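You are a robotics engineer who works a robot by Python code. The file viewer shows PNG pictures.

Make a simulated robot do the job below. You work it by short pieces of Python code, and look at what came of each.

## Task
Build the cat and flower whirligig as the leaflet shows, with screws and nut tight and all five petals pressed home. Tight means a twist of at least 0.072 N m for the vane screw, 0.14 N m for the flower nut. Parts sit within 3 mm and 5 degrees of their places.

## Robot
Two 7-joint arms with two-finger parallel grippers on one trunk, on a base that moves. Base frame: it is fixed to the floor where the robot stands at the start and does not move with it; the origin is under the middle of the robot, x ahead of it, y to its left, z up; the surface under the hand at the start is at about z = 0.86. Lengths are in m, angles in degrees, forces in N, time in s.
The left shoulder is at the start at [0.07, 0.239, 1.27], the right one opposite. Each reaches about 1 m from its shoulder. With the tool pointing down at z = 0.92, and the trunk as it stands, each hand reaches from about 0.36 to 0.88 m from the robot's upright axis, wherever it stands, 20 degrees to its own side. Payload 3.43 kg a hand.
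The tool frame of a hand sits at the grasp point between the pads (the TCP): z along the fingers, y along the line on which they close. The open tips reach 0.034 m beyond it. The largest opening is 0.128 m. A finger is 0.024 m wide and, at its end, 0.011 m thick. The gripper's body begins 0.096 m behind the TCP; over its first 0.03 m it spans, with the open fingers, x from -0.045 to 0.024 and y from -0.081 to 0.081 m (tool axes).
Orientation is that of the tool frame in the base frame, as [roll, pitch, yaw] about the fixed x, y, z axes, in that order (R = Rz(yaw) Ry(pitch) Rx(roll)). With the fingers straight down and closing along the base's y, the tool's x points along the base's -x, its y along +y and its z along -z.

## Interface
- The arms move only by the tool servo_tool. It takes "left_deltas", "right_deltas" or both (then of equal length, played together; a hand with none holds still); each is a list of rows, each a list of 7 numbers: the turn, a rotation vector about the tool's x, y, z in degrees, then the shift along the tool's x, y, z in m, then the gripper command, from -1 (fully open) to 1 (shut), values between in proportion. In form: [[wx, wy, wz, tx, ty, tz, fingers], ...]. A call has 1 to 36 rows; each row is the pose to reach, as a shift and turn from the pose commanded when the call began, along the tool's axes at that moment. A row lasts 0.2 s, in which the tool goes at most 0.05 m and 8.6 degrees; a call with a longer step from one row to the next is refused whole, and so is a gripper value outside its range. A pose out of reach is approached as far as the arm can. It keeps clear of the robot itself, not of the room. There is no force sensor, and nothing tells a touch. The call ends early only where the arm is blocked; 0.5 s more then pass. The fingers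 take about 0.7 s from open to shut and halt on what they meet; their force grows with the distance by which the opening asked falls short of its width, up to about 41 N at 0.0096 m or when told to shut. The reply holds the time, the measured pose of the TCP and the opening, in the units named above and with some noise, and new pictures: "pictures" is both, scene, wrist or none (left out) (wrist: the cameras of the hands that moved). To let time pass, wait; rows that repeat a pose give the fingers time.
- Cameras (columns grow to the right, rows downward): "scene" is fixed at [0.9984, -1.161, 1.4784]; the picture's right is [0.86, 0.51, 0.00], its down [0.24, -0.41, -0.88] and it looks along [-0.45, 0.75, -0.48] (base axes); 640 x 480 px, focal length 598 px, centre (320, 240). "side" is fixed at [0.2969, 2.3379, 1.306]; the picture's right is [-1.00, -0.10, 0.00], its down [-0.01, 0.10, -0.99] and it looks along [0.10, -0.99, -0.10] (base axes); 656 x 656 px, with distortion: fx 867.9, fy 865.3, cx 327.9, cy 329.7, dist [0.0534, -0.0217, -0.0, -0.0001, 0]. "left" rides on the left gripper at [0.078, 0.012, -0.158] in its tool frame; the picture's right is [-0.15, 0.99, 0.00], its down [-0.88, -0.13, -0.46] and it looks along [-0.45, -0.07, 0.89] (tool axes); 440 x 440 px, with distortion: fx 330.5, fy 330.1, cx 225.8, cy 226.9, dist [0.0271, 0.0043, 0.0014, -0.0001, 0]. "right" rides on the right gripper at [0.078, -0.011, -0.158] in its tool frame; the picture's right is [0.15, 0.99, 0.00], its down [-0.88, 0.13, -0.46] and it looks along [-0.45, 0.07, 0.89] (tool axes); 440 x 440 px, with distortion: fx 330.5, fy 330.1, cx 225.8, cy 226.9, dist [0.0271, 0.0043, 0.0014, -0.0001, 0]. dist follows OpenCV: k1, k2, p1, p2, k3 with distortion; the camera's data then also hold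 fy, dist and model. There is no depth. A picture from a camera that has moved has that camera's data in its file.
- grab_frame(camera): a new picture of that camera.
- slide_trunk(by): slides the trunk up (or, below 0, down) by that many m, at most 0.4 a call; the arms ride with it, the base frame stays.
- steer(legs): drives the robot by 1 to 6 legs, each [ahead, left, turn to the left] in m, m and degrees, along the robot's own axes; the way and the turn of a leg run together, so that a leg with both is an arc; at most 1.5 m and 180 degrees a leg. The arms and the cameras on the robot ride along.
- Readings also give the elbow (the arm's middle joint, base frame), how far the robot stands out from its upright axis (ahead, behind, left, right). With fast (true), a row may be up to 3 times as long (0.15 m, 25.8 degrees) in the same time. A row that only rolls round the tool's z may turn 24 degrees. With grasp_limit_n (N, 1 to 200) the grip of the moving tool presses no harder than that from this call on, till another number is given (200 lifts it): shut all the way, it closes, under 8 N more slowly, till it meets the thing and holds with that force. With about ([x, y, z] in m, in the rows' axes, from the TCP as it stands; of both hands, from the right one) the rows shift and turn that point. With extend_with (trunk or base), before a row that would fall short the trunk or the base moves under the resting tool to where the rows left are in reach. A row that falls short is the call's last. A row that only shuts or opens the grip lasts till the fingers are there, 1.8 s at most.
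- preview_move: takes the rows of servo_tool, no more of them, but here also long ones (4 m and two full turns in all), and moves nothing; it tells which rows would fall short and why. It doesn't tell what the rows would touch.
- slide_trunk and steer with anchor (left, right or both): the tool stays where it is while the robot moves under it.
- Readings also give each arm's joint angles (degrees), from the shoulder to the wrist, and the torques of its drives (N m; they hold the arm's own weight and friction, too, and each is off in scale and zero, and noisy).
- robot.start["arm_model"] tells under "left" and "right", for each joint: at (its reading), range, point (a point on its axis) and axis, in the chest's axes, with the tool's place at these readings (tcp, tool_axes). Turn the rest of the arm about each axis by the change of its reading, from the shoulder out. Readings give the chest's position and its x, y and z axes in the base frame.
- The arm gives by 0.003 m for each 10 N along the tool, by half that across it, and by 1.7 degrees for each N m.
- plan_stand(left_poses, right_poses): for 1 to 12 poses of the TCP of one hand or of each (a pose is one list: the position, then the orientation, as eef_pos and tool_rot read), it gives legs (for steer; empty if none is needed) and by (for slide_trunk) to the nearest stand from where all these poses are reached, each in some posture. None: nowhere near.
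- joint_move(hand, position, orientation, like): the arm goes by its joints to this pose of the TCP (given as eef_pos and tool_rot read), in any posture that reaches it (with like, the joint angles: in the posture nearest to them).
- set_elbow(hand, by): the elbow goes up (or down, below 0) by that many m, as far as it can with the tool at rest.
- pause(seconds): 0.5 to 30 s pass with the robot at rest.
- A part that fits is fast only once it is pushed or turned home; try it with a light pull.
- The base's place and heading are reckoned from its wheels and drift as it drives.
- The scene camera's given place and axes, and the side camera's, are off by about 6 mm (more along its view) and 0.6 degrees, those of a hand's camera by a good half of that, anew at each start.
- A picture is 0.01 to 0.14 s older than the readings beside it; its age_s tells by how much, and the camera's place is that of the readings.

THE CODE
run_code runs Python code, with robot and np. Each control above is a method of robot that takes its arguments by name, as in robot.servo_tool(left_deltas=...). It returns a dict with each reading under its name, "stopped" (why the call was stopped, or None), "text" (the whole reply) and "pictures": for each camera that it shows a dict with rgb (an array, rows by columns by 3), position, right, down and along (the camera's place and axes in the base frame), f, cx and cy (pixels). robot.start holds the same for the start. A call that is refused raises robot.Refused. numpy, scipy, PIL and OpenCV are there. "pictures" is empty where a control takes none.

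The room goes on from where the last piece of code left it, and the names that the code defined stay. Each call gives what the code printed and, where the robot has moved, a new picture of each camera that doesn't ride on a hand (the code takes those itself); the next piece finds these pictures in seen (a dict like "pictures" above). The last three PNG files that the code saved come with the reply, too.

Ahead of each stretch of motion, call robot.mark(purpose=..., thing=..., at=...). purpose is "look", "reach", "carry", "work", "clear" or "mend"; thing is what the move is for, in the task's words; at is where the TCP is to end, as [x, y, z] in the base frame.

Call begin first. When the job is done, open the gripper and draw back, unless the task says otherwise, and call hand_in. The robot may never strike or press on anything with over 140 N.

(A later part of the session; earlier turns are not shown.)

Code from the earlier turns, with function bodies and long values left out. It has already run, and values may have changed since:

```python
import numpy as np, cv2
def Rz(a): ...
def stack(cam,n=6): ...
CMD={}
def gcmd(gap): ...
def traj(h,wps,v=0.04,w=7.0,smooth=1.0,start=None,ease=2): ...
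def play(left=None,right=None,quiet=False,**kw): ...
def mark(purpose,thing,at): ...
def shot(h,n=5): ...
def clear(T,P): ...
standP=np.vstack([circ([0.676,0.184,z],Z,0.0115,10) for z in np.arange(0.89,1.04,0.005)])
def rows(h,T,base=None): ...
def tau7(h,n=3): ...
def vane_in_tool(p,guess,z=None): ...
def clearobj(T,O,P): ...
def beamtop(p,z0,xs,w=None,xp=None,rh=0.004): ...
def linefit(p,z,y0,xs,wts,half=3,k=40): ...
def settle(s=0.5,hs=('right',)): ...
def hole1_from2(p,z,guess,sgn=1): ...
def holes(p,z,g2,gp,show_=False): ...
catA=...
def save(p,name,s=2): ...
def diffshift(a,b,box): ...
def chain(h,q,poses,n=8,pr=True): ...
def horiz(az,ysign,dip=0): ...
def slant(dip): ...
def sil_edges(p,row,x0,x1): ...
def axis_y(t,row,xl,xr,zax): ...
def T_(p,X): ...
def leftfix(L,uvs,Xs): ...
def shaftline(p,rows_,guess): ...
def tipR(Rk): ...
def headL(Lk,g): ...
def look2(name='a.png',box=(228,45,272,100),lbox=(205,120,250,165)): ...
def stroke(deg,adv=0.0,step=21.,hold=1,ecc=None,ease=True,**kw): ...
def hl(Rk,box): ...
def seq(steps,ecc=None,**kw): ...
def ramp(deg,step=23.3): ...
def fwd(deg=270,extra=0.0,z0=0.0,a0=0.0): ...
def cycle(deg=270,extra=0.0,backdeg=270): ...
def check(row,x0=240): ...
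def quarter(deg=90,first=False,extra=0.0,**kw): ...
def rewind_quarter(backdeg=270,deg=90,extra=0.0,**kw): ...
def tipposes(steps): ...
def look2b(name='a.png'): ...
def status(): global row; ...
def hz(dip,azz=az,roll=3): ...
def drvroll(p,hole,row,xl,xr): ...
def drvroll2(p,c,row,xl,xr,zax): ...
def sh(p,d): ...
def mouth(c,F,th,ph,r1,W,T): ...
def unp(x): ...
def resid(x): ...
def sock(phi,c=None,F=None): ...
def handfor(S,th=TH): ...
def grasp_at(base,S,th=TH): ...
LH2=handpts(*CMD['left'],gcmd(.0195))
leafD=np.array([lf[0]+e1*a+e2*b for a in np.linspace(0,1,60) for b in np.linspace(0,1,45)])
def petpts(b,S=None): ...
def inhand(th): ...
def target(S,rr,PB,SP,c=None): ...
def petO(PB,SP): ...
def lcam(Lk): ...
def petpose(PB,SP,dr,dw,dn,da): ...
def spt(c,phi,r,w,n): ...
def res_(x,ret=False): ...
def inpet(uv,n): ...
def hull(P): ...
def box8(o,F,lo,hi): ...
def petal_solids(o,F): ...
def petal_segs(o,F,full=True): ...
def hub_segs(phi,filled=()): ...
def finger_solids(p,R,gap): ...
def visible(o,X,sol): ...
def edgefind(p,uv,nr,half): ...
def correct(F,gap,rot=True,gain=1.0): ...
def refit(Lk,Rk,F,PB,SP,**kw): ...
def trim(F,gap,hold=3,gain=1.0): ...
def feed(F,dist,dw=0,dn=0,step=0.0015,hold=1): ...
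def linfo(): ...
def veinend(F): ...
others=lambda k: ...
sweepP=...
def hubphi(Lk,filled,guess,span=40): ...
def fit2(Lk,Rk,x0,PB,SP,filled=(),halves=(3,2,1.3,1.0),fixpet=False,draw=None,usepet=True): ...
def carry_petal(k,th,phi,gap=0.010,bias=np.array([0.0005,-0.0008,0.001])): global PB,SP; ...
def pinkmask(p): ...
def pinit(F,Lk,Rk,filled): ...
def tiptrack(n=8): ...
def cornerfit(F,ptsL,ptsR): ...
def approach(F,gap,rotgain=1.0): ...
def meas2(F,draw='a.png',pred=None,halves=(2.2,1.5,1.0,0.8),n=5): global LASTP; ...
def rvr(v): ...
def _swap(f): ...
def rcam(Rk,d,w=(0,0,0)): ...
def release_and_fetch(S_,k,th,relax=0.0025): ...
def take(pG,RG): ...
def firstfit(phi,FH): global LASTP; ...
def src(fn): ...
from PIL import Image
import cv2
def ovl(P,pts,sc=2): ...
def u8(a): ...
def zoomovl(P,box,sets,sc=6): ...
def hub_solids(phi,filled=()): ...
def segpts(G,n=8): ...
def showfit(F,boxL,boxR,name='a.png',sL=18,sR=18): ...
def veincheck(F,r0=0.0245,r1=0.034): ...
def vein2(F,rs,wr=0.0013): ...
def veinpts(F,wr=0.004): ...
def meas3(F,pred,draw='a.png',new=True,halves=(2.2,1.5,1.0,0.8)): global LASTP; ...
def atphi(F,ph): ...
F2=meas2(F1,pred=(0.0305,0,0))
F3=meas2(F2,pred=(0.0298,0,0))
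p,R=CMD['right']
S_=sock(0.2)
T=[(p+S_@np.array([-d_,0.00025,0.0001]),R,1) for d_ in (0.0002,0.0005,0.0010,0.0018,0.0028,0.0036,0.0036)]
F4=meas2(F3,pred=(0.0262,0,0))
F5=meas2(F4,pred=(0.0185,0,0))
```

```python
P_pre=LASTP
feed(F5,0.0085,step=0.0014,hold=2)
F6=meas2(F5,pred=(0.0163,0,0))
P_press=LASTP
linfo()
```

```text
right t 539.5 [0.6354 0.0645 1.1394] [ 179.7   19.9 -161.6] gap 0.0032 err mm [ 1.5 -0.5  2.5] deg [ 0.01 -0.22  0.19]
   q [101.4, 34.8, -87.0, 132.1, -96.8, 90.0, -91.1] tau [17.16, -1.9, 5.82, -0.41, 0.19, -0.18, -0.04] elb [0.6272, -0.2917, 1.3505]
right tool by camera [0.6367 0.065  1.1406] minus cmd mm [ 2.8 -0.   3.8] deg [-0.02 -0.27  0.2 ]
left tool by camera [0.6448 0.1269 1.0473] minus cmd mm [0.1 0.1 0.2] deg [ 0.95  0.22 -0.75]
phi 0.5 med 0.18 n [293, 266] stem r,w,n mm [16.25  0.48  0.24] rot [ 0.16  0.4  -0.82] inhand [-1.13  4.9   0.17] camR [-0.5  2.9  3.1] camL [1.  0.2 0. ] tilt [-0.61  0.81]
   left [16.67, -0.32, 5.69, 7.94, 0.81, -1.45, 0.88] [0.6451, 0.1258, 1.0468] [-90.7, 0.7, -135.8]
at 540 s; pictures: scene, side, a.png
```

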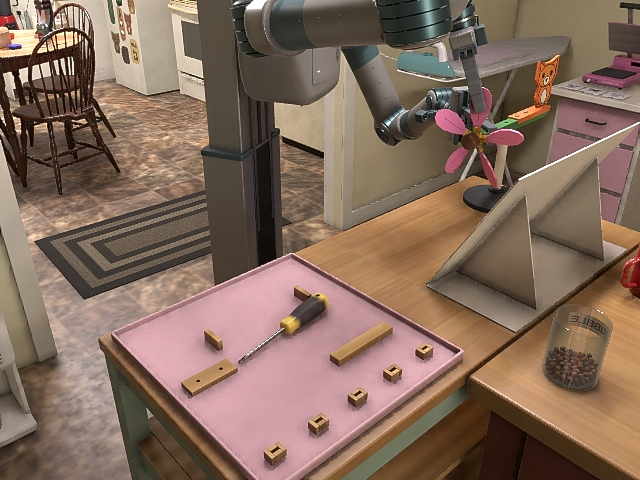

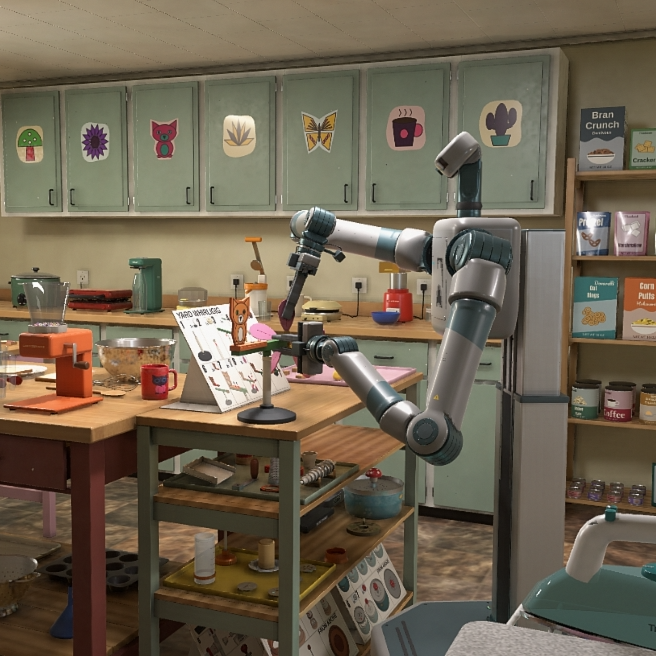

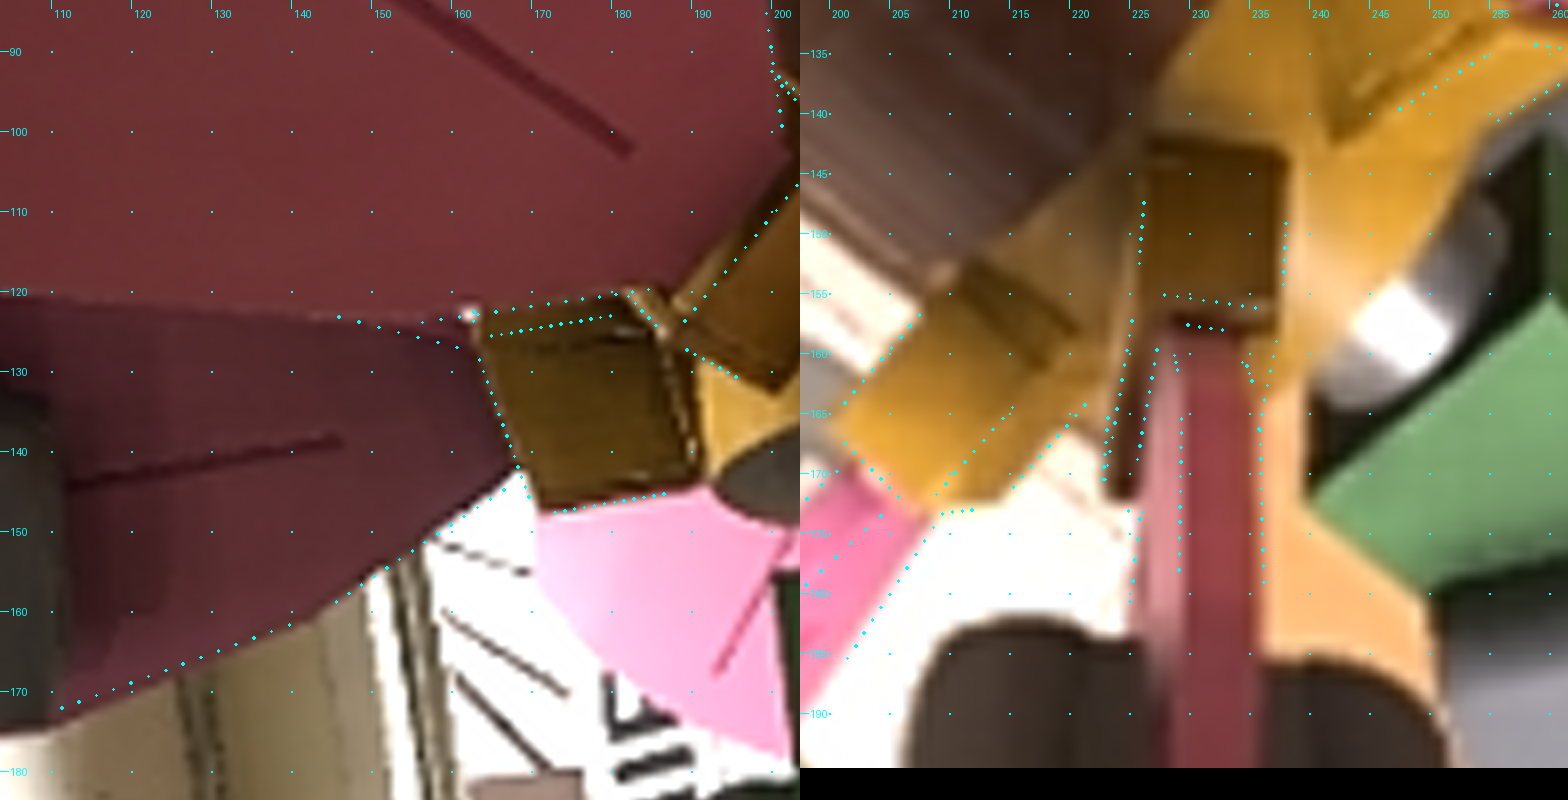

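```python
feed(F6,-0.0095,step=0.0025)
F7=meas2(F6,pred=(0.0162,0,0))
print(diffshift(P_press[1],LASTP[1],(205,128,258,157)))
linfo()
```

```text
right t 540.7 [0.6369 0.0674 1.1435] [ 179.8   19.6 -161.6] gap 0.0032 err mm [ 3.   2.4 -2.9] deg [-0.17  0.04  0.16]
   q [101.9, 34.6, -86.7, 131.6, -95.8, 90.4, -91.3] tau [24.06, -0.41, 10.08, -0.92, -0.61, -0.24, 0.08] elb [0.6255, -0.2887, 1.3553]
right tool by camera [0.6367 0.0671 1.1448] minus cmd mm [ 2.7  2.1 -1.6] deg [-0.27  0.07  0.16]
left tool by camera [0.6452 0.1275 1.0491] minus cmd mm [0.5 0.8 2. ] deg [-0.35  0.33 -0.87]
phi 0.7 med 0.19 n [299, 264] stem r,w,n mm [16.96  0.32  0.16] rot [ 0.   -0.05 -0.14] inhand [-1.13  4.9   0.17] camR [ 0.   0.6 -0.3] camL [ 0.8  0.4 -0.8] tilt [-0.72  0.24]
((0.023095963193465963, -0.2655956664597028), 1.001535819194935)
   left [15.52, 0.26, 4.93, 6.53, 0.28, -0.63, 0.24] [0.644, 0.1279, 1.0481] [-89.9, -0.4, -135.9]
at 541 s; pictures: scene, side, a.png
```

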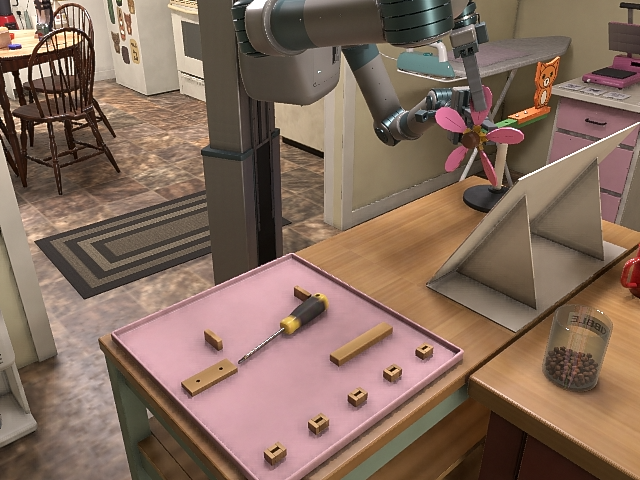

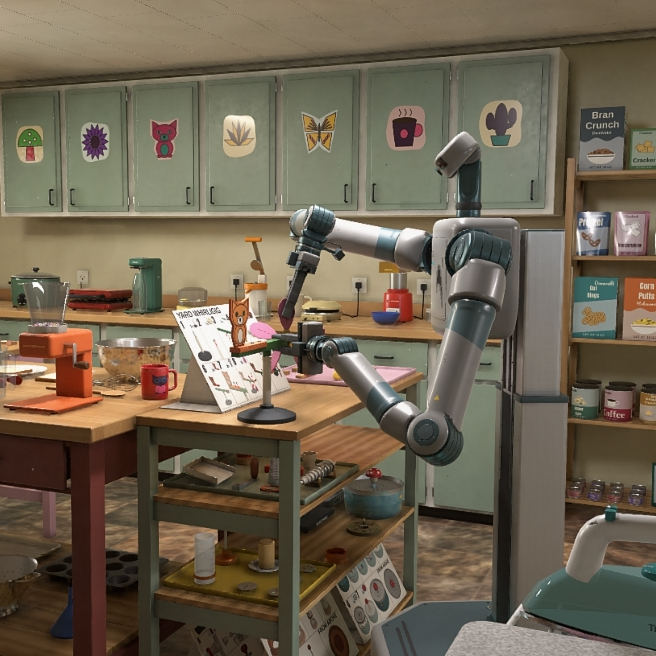

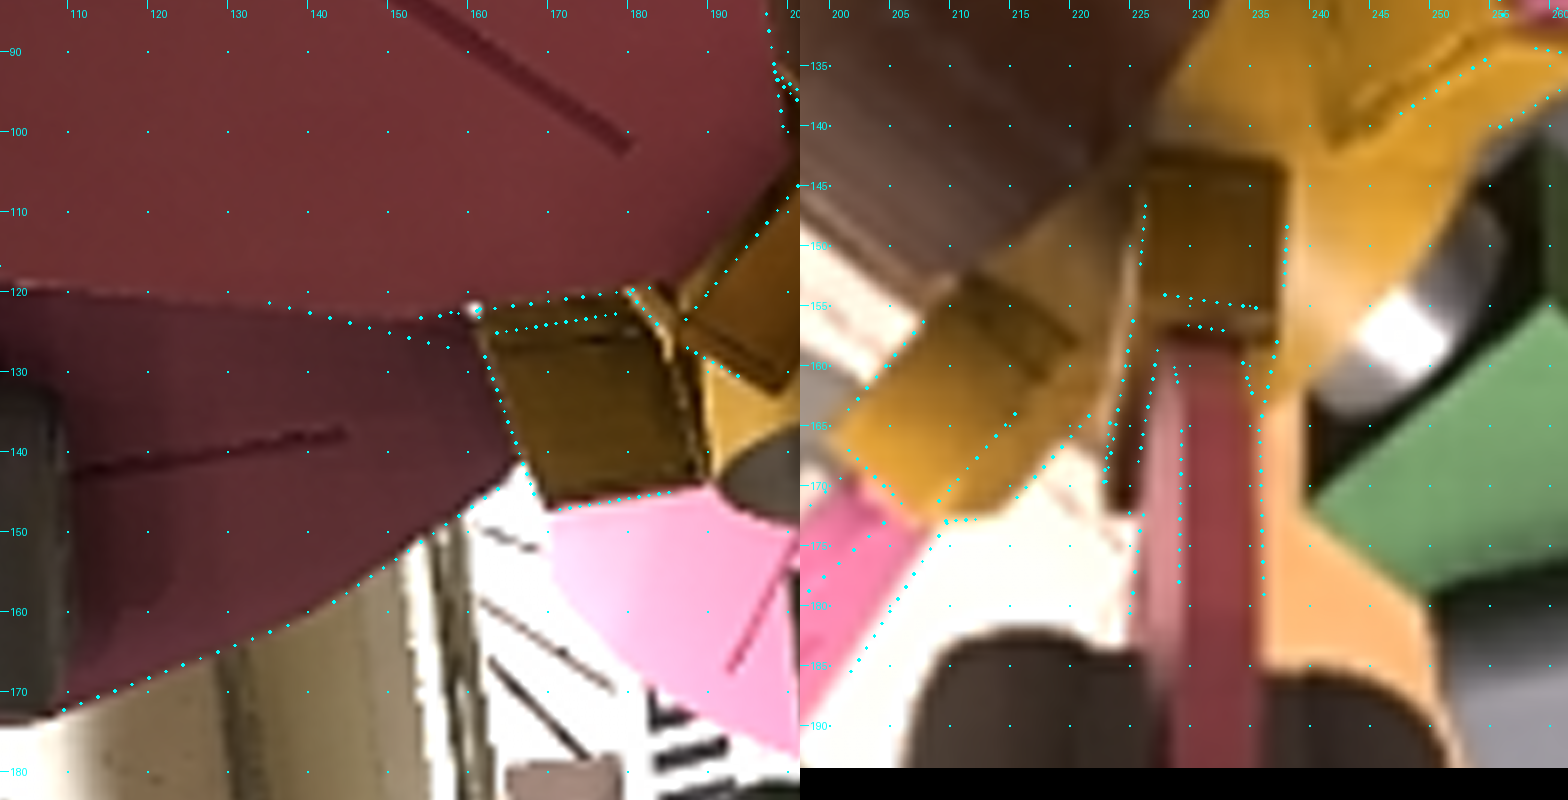

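```python
p,R=CMD['right']; p=p-F7['S'][:,0]*0.003; g=gcmd(.02)
pE=np.array([0.555,-0.13,1.25])
mark('clear','petal 5',pE)
play(right=[(p,R,1),(p,R,g),(p,R,g)],quiet=True)
w=[(p-R[:,2]*.03,R,g,.6),(p-R[:,2]*.09,R,gcmd(.03),.9),(pE,Rz(-15)@R,gcmd(.06),.5)]
T=traj('right',w,v=.04,w=7.8)
print(len(T),[round(clear([t_],sweepP)[0],3) for t_ in T],clear(T,LH2),clear(T,catA),clear(T,leafD))
tx=robot.preview_move(right_deltas=rows('right',T))['text']; print(tx)
if 'every row' in tx:
    play(right=T)
    Lk=shot('left',4); Rk=shot('right',4)
    Image.fromarray(np.hstack([u8(cv2.resize(Lk['rgb'],(880,880),interpolation=cv2.INTER_CUBIC)),u8(cv2.resize(Rk['rgb'],(880,880),interpolation=cv2.INTER_CUBIC))])).save('a.png')
```

```text
16 [np.float64(0.0), np.float64(0.0), np.float64(0.0), np.float64(0.017), np.float64(0.038), np.float64(0.048), np.float64(0.058), np.float64(0.072), np.float64(0.088), np.float64(0.103), np.float64(0.119), np.float64(0.136), np.float64(0.152), np.float64(0.167), np.float64(0.175), np.float64(0.176)] (np.float64(0.0448), 0, 'f1') (np.float64(0.1809), 0, 'body') (np.float64(0.214), 0, 'f2')
every row is in reach
right t 546.0 [ 0.5562 -0.1294  1.2497] [ 179.5   19.5 -176.8] gap 0.0601 err mm [ 1.2  0.6 -0.3] deg [0.12 0.19 0.06]
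   q [117.3, 61.8, -75.4, 143.8, -70.6, 101.2, -89.7] tau [14.03, -6.98, 6.28, -3.66, -0.59, -0.04, 0.12] elb [0.4935, -0.4648, 1.3892]
left tool by camera [0.6439 0.1271 1.0485] minus cmd mm [-0.8  0.4  1.4] deg [ 0.01  0.28 -0.65]
right tool by camera [ 0.5573 -0.1297  1.2502] minus cmd mm [2.3 0.3 0.2] deg [-0.05  0.23  0.24]
at 547 s; pictures: scene, side, a.png
```

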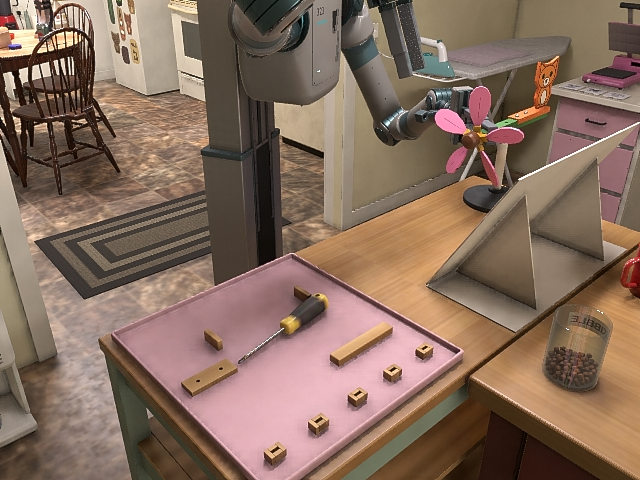

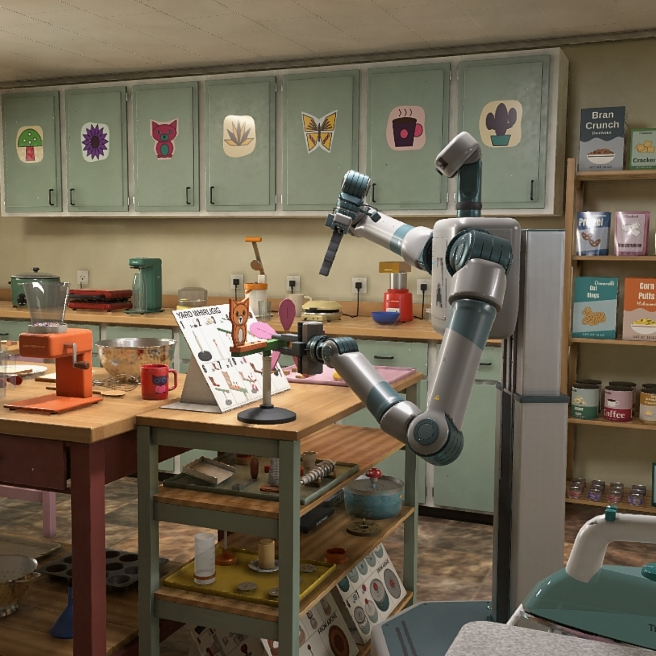

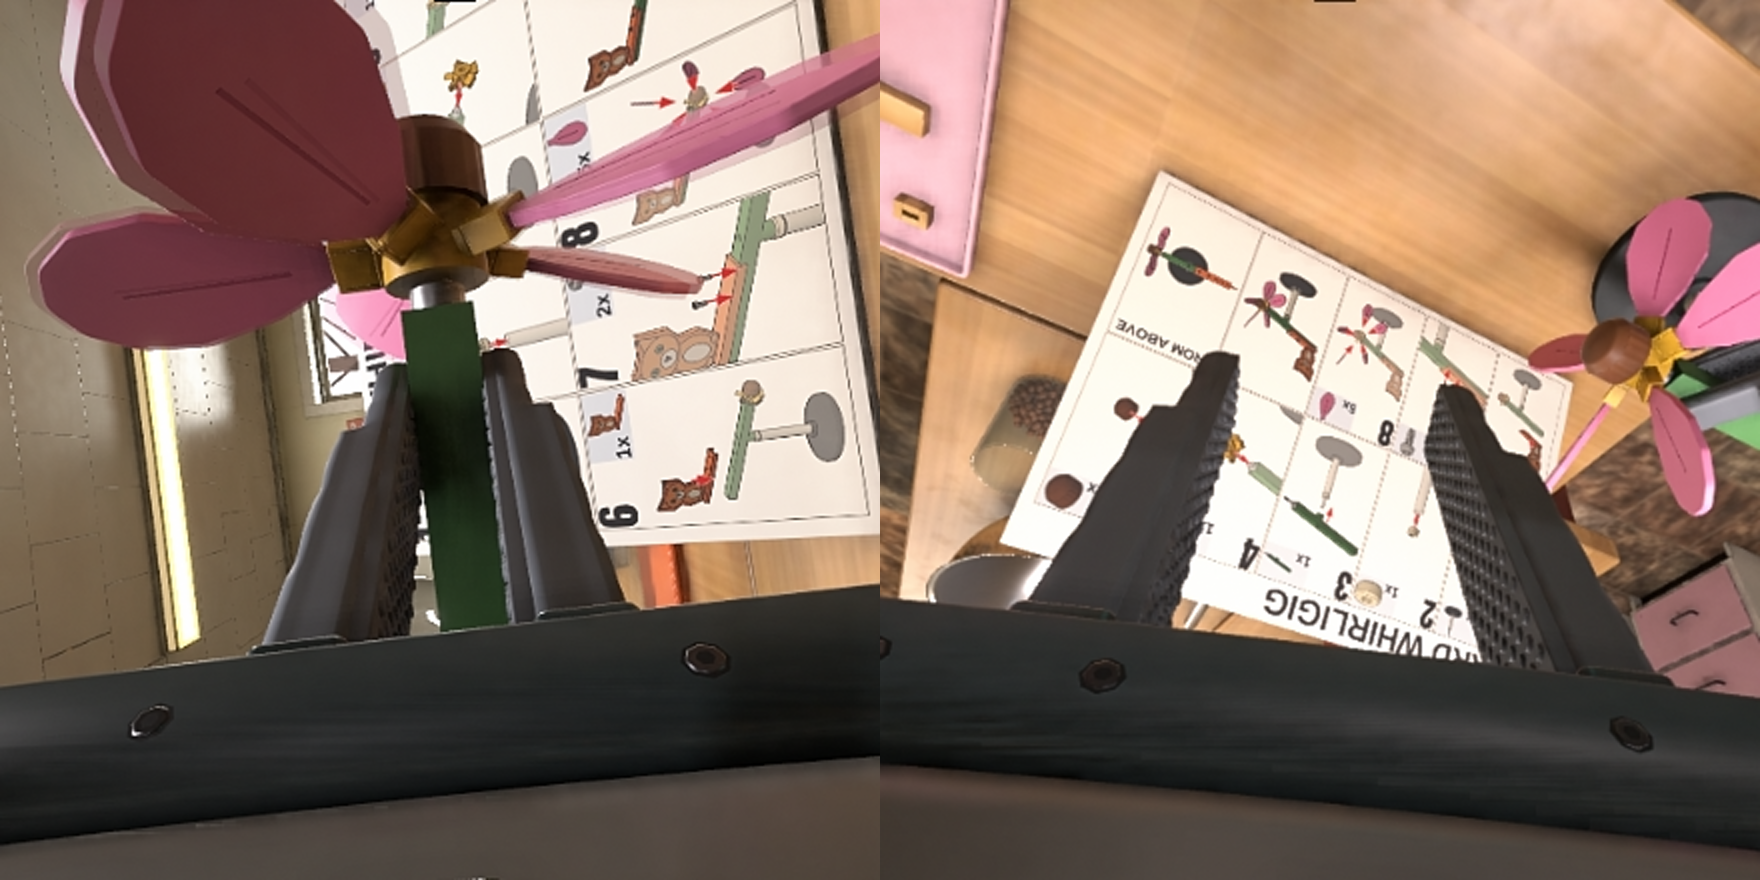

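```python
p,R=CMD['left']; g=gcmd(.046)
pE=p-R[:,2]*0.15+np.array([0,0,0.0])
w=[(p-R[:,2]*.05,R,g,.5),(pE,R,gcmd(.06),.6)]
Tq=[(p-R[:,2]*s,R,g) for s in np.linspace(0,0.15,8)]
print([round(clear([t_],sweepP)[0],3) for t_ in Tq],clear(Tq,standP),clear(Tq,catA))
tx=robot.preview_move(left_deltas=rows('left',Tq))['text']; print(tx)
if 'every row' in tx:
    mark('clear','beam',pE)
    play(left=[(p,R,gcmd(.028)),(p,R,g),(p,R,g)],quiet=True)
    play(left=traj('left',w,v=.04))
    Lk=shot('left',1); Rk=shot('right',1)
    Image.fromarray(np.hstack([u8(cv2.resize(Lk['rgb'],(880,880),interpolation=cv2.INTER_CUBIC)),u8(cv2.resize(Rk['rgb'],(880,880),interpolation=cv2.INTER_CUBIC))])).save('a.png')
```

```text
[np.float64(0.035), np.float64(0.04), np.float64(0.042), np.float64(0.046), np.float64(0.056), np.float64(0.067), np.float64(0.078), np.float64(0.092)] (np.float64(0.0373), 0, 'f1b') (np.float64(0.1103), 0, 'body')
every row is in reach
left t 551.2 [0.5406 0.2341 1.0471] [ -89.9   -0.6 -135.8] gap 0.0593 err mm [2.  1.3 0. ] deg [-0.49  0.36 -0.8 ]
   q [0.8, 44.5, -31.4, 140.9, -139.6, 19.1, -90.1] tau [10.27, 10.87, 7.32, 7.32, 0.07, -1.0, 0.35] elb [0.1305, 0.6204, 0.9583]
left tool by camera [0.5414 0.2334 1.0472] minus cmd mm [2.8 0.6 0.1] deg [-0.46  0.31 -0.85]
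right tool by camera [ 0.5574 -0.1297  1.2501] minus cmd mm [2.4 0.3 0.1] deg [-0.06  0.24  0.24]
at 551 s; pictures: scene, side, a.png
```

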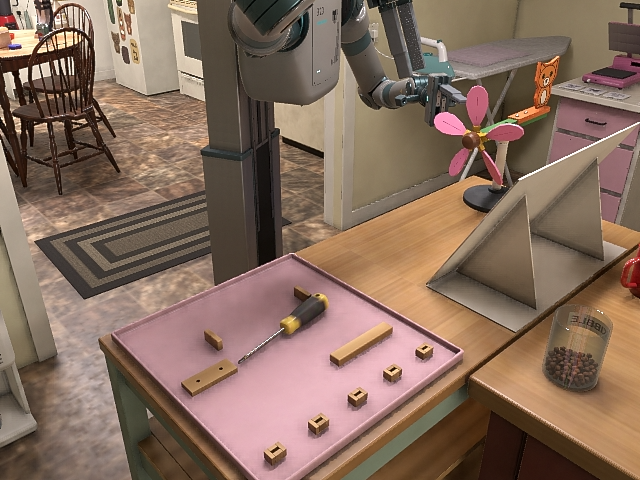

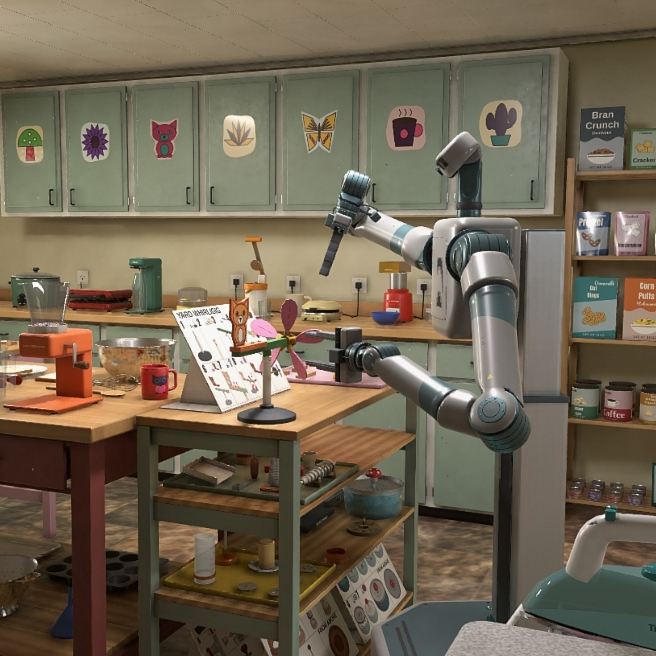

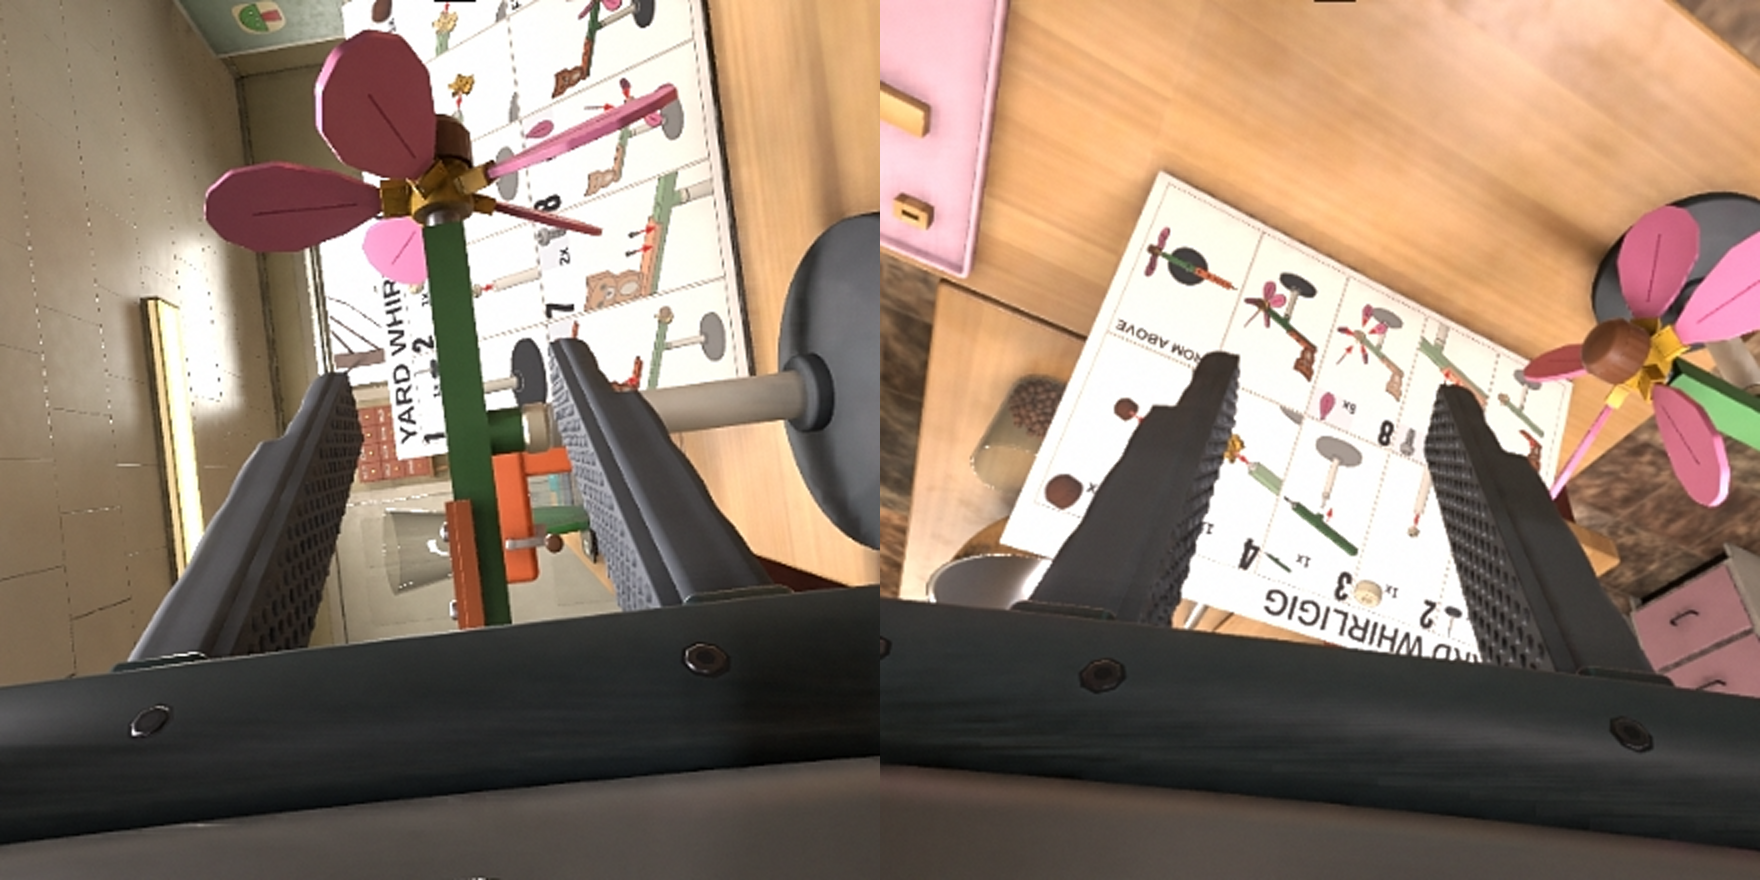

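```python
Lk=shot('left',1); Rk=shot('right',1); sc=stack('scene'); sd=stack('side')
a=zoomovl(Lk,(90,5,350,320),[],4)
b=zoomovl(sc,(420,45,570,220),[],4); c=zoomovl(sd,(215,285,340,430),[],4)
o=np.zeros((max(a.shape[0],b.shape[0]+c.shape[0]),a.shape[1]+b.shape[1],3),np.uint8)
o[:a.shape[0],:a.shape[1]]=a; o[:b.shape[0],a.shape[1]:]=b; o[b.shape[0]:b.shape[0]+c.shape[0],a.shape[1]:a.shape[1]+c.shape[1]]=c
Image.fromarray(o).save('a.png')
s0=robot.start['pictures']
print(s0.keys())
Image.fromarray(np.vstack([np.hstack([u8(s0['scene']['rgb']),u8(sc['rgb'])]),np.hstack([u8(s0['side']['rgb'][150:600,:640]),u8(sd['rgb'][150:600,:640])])])).save('b.png')
```

```text
left tool by camera [0.5414 0.2334 1.0472] minus cmd mm [2.8 0.6 0.1] deg [-0.46  0.31 -0.85]
right tool by camera [ 0.5574 -0.1297  1.2501] minus cmd mm [2.4 0.3 0.1] deg [-0.06  0.24  0.24]
dict_keys(['scene', 'right', 'left', 'side'])
at 551 s; pictures: a.png, b.png
```

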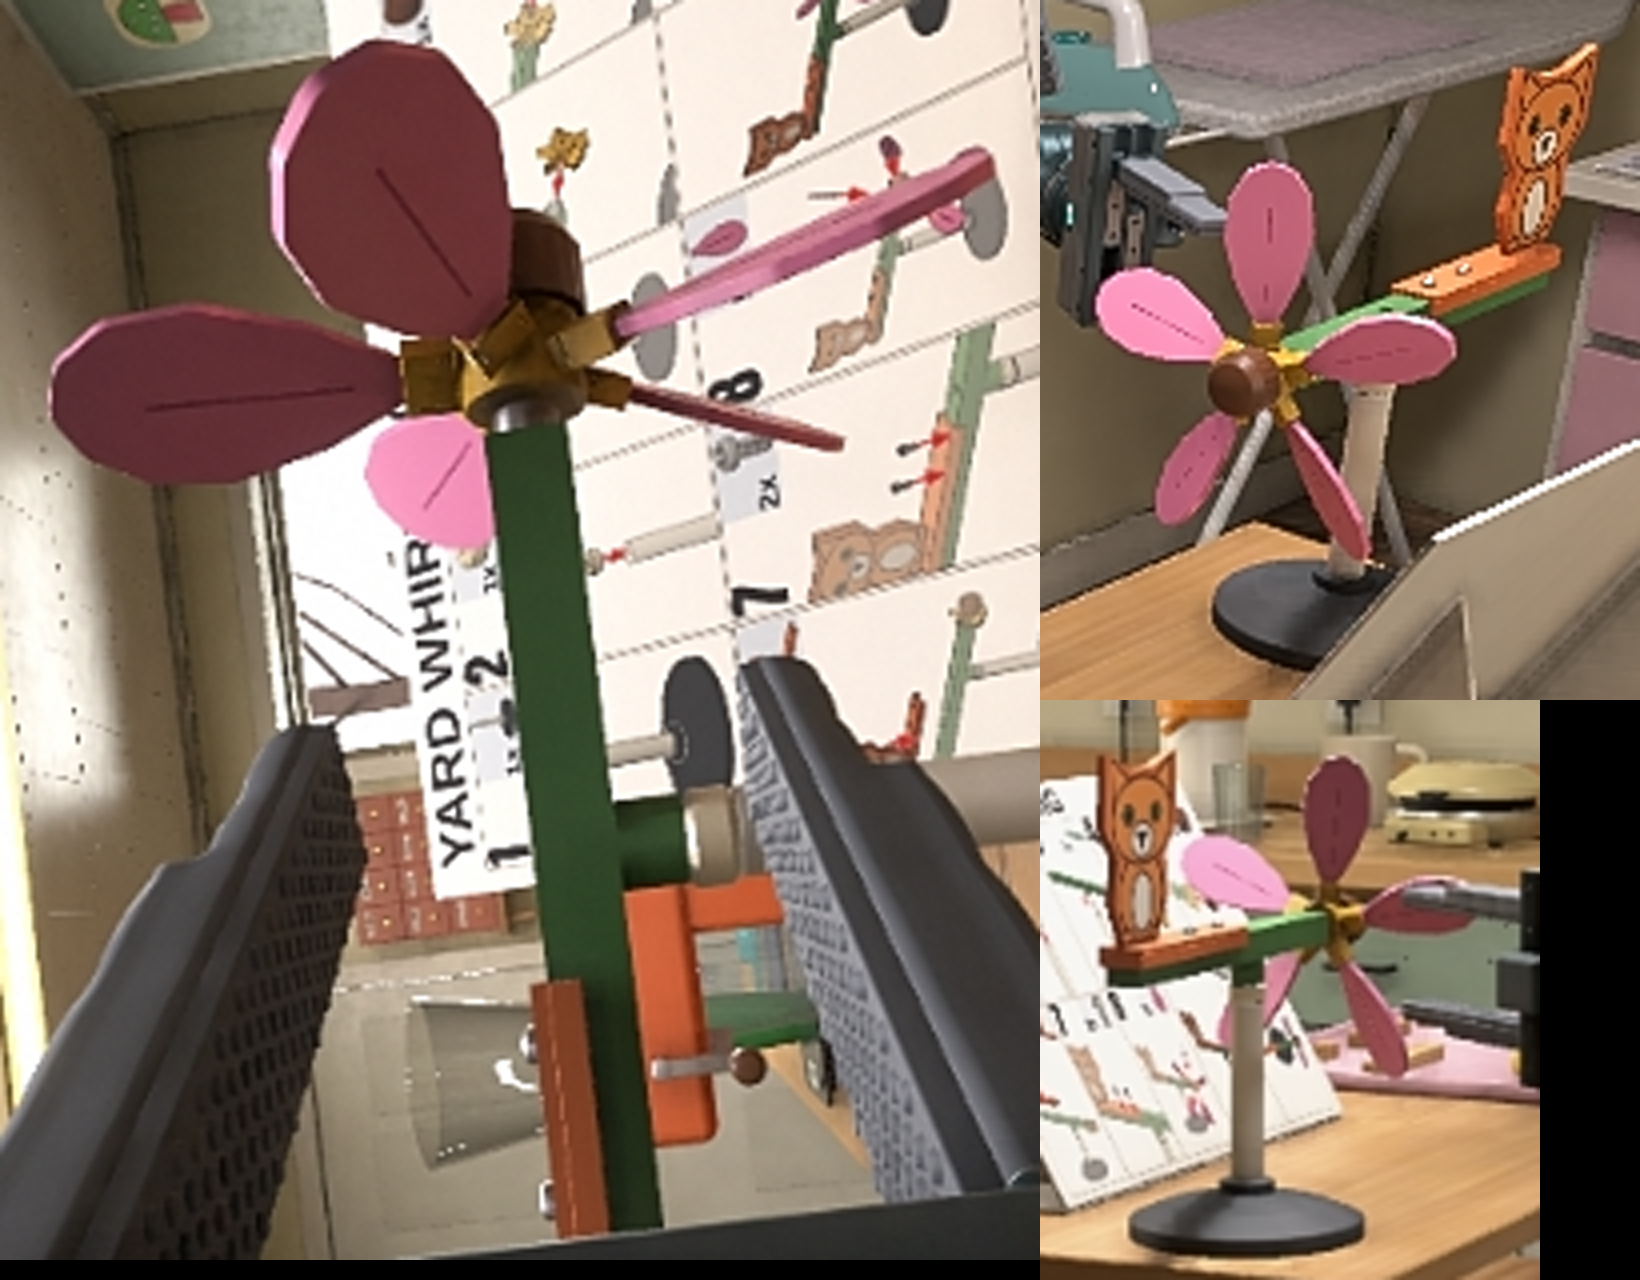

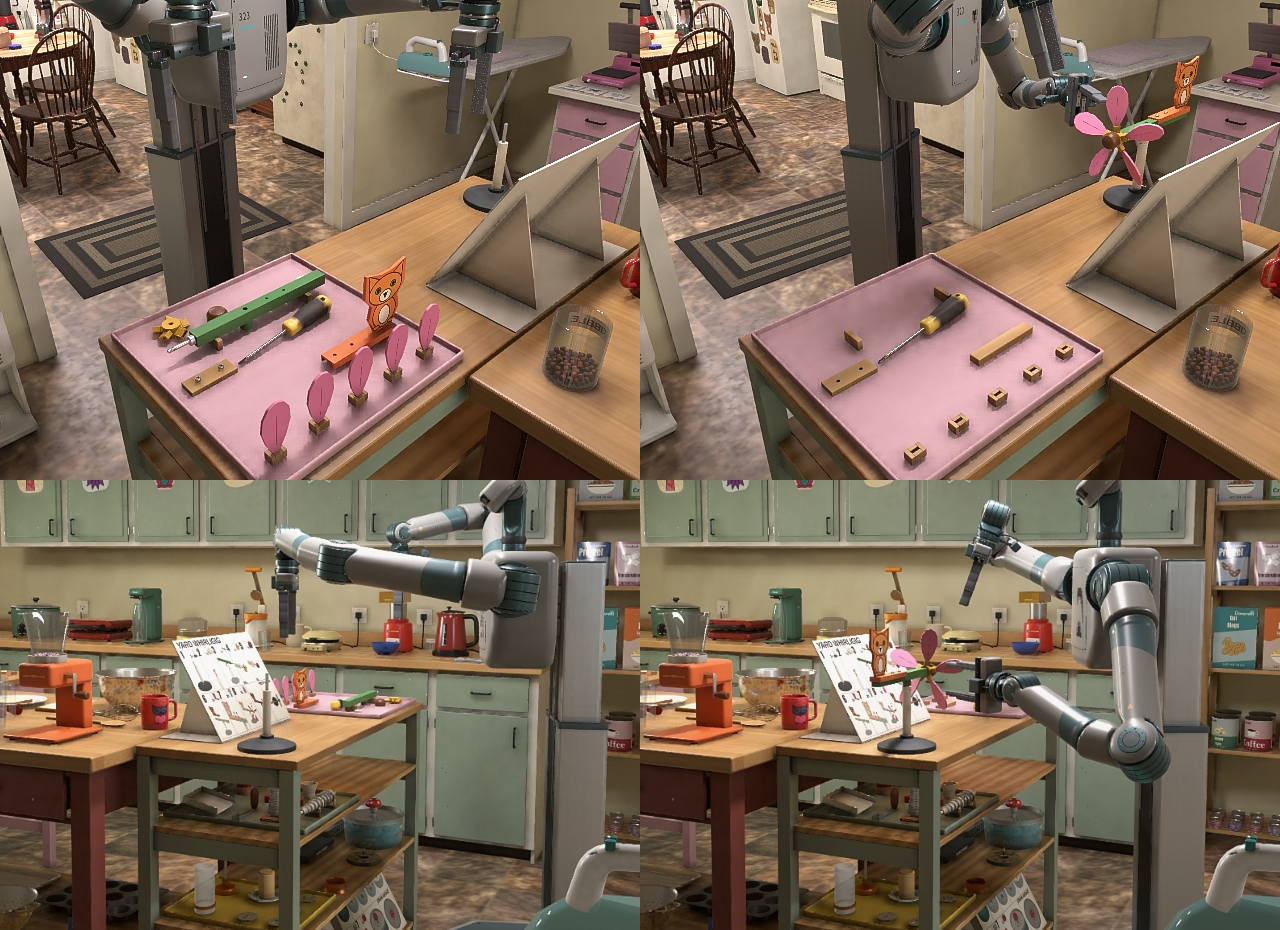

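Request:
hand_in()

```text
Handed in.
```

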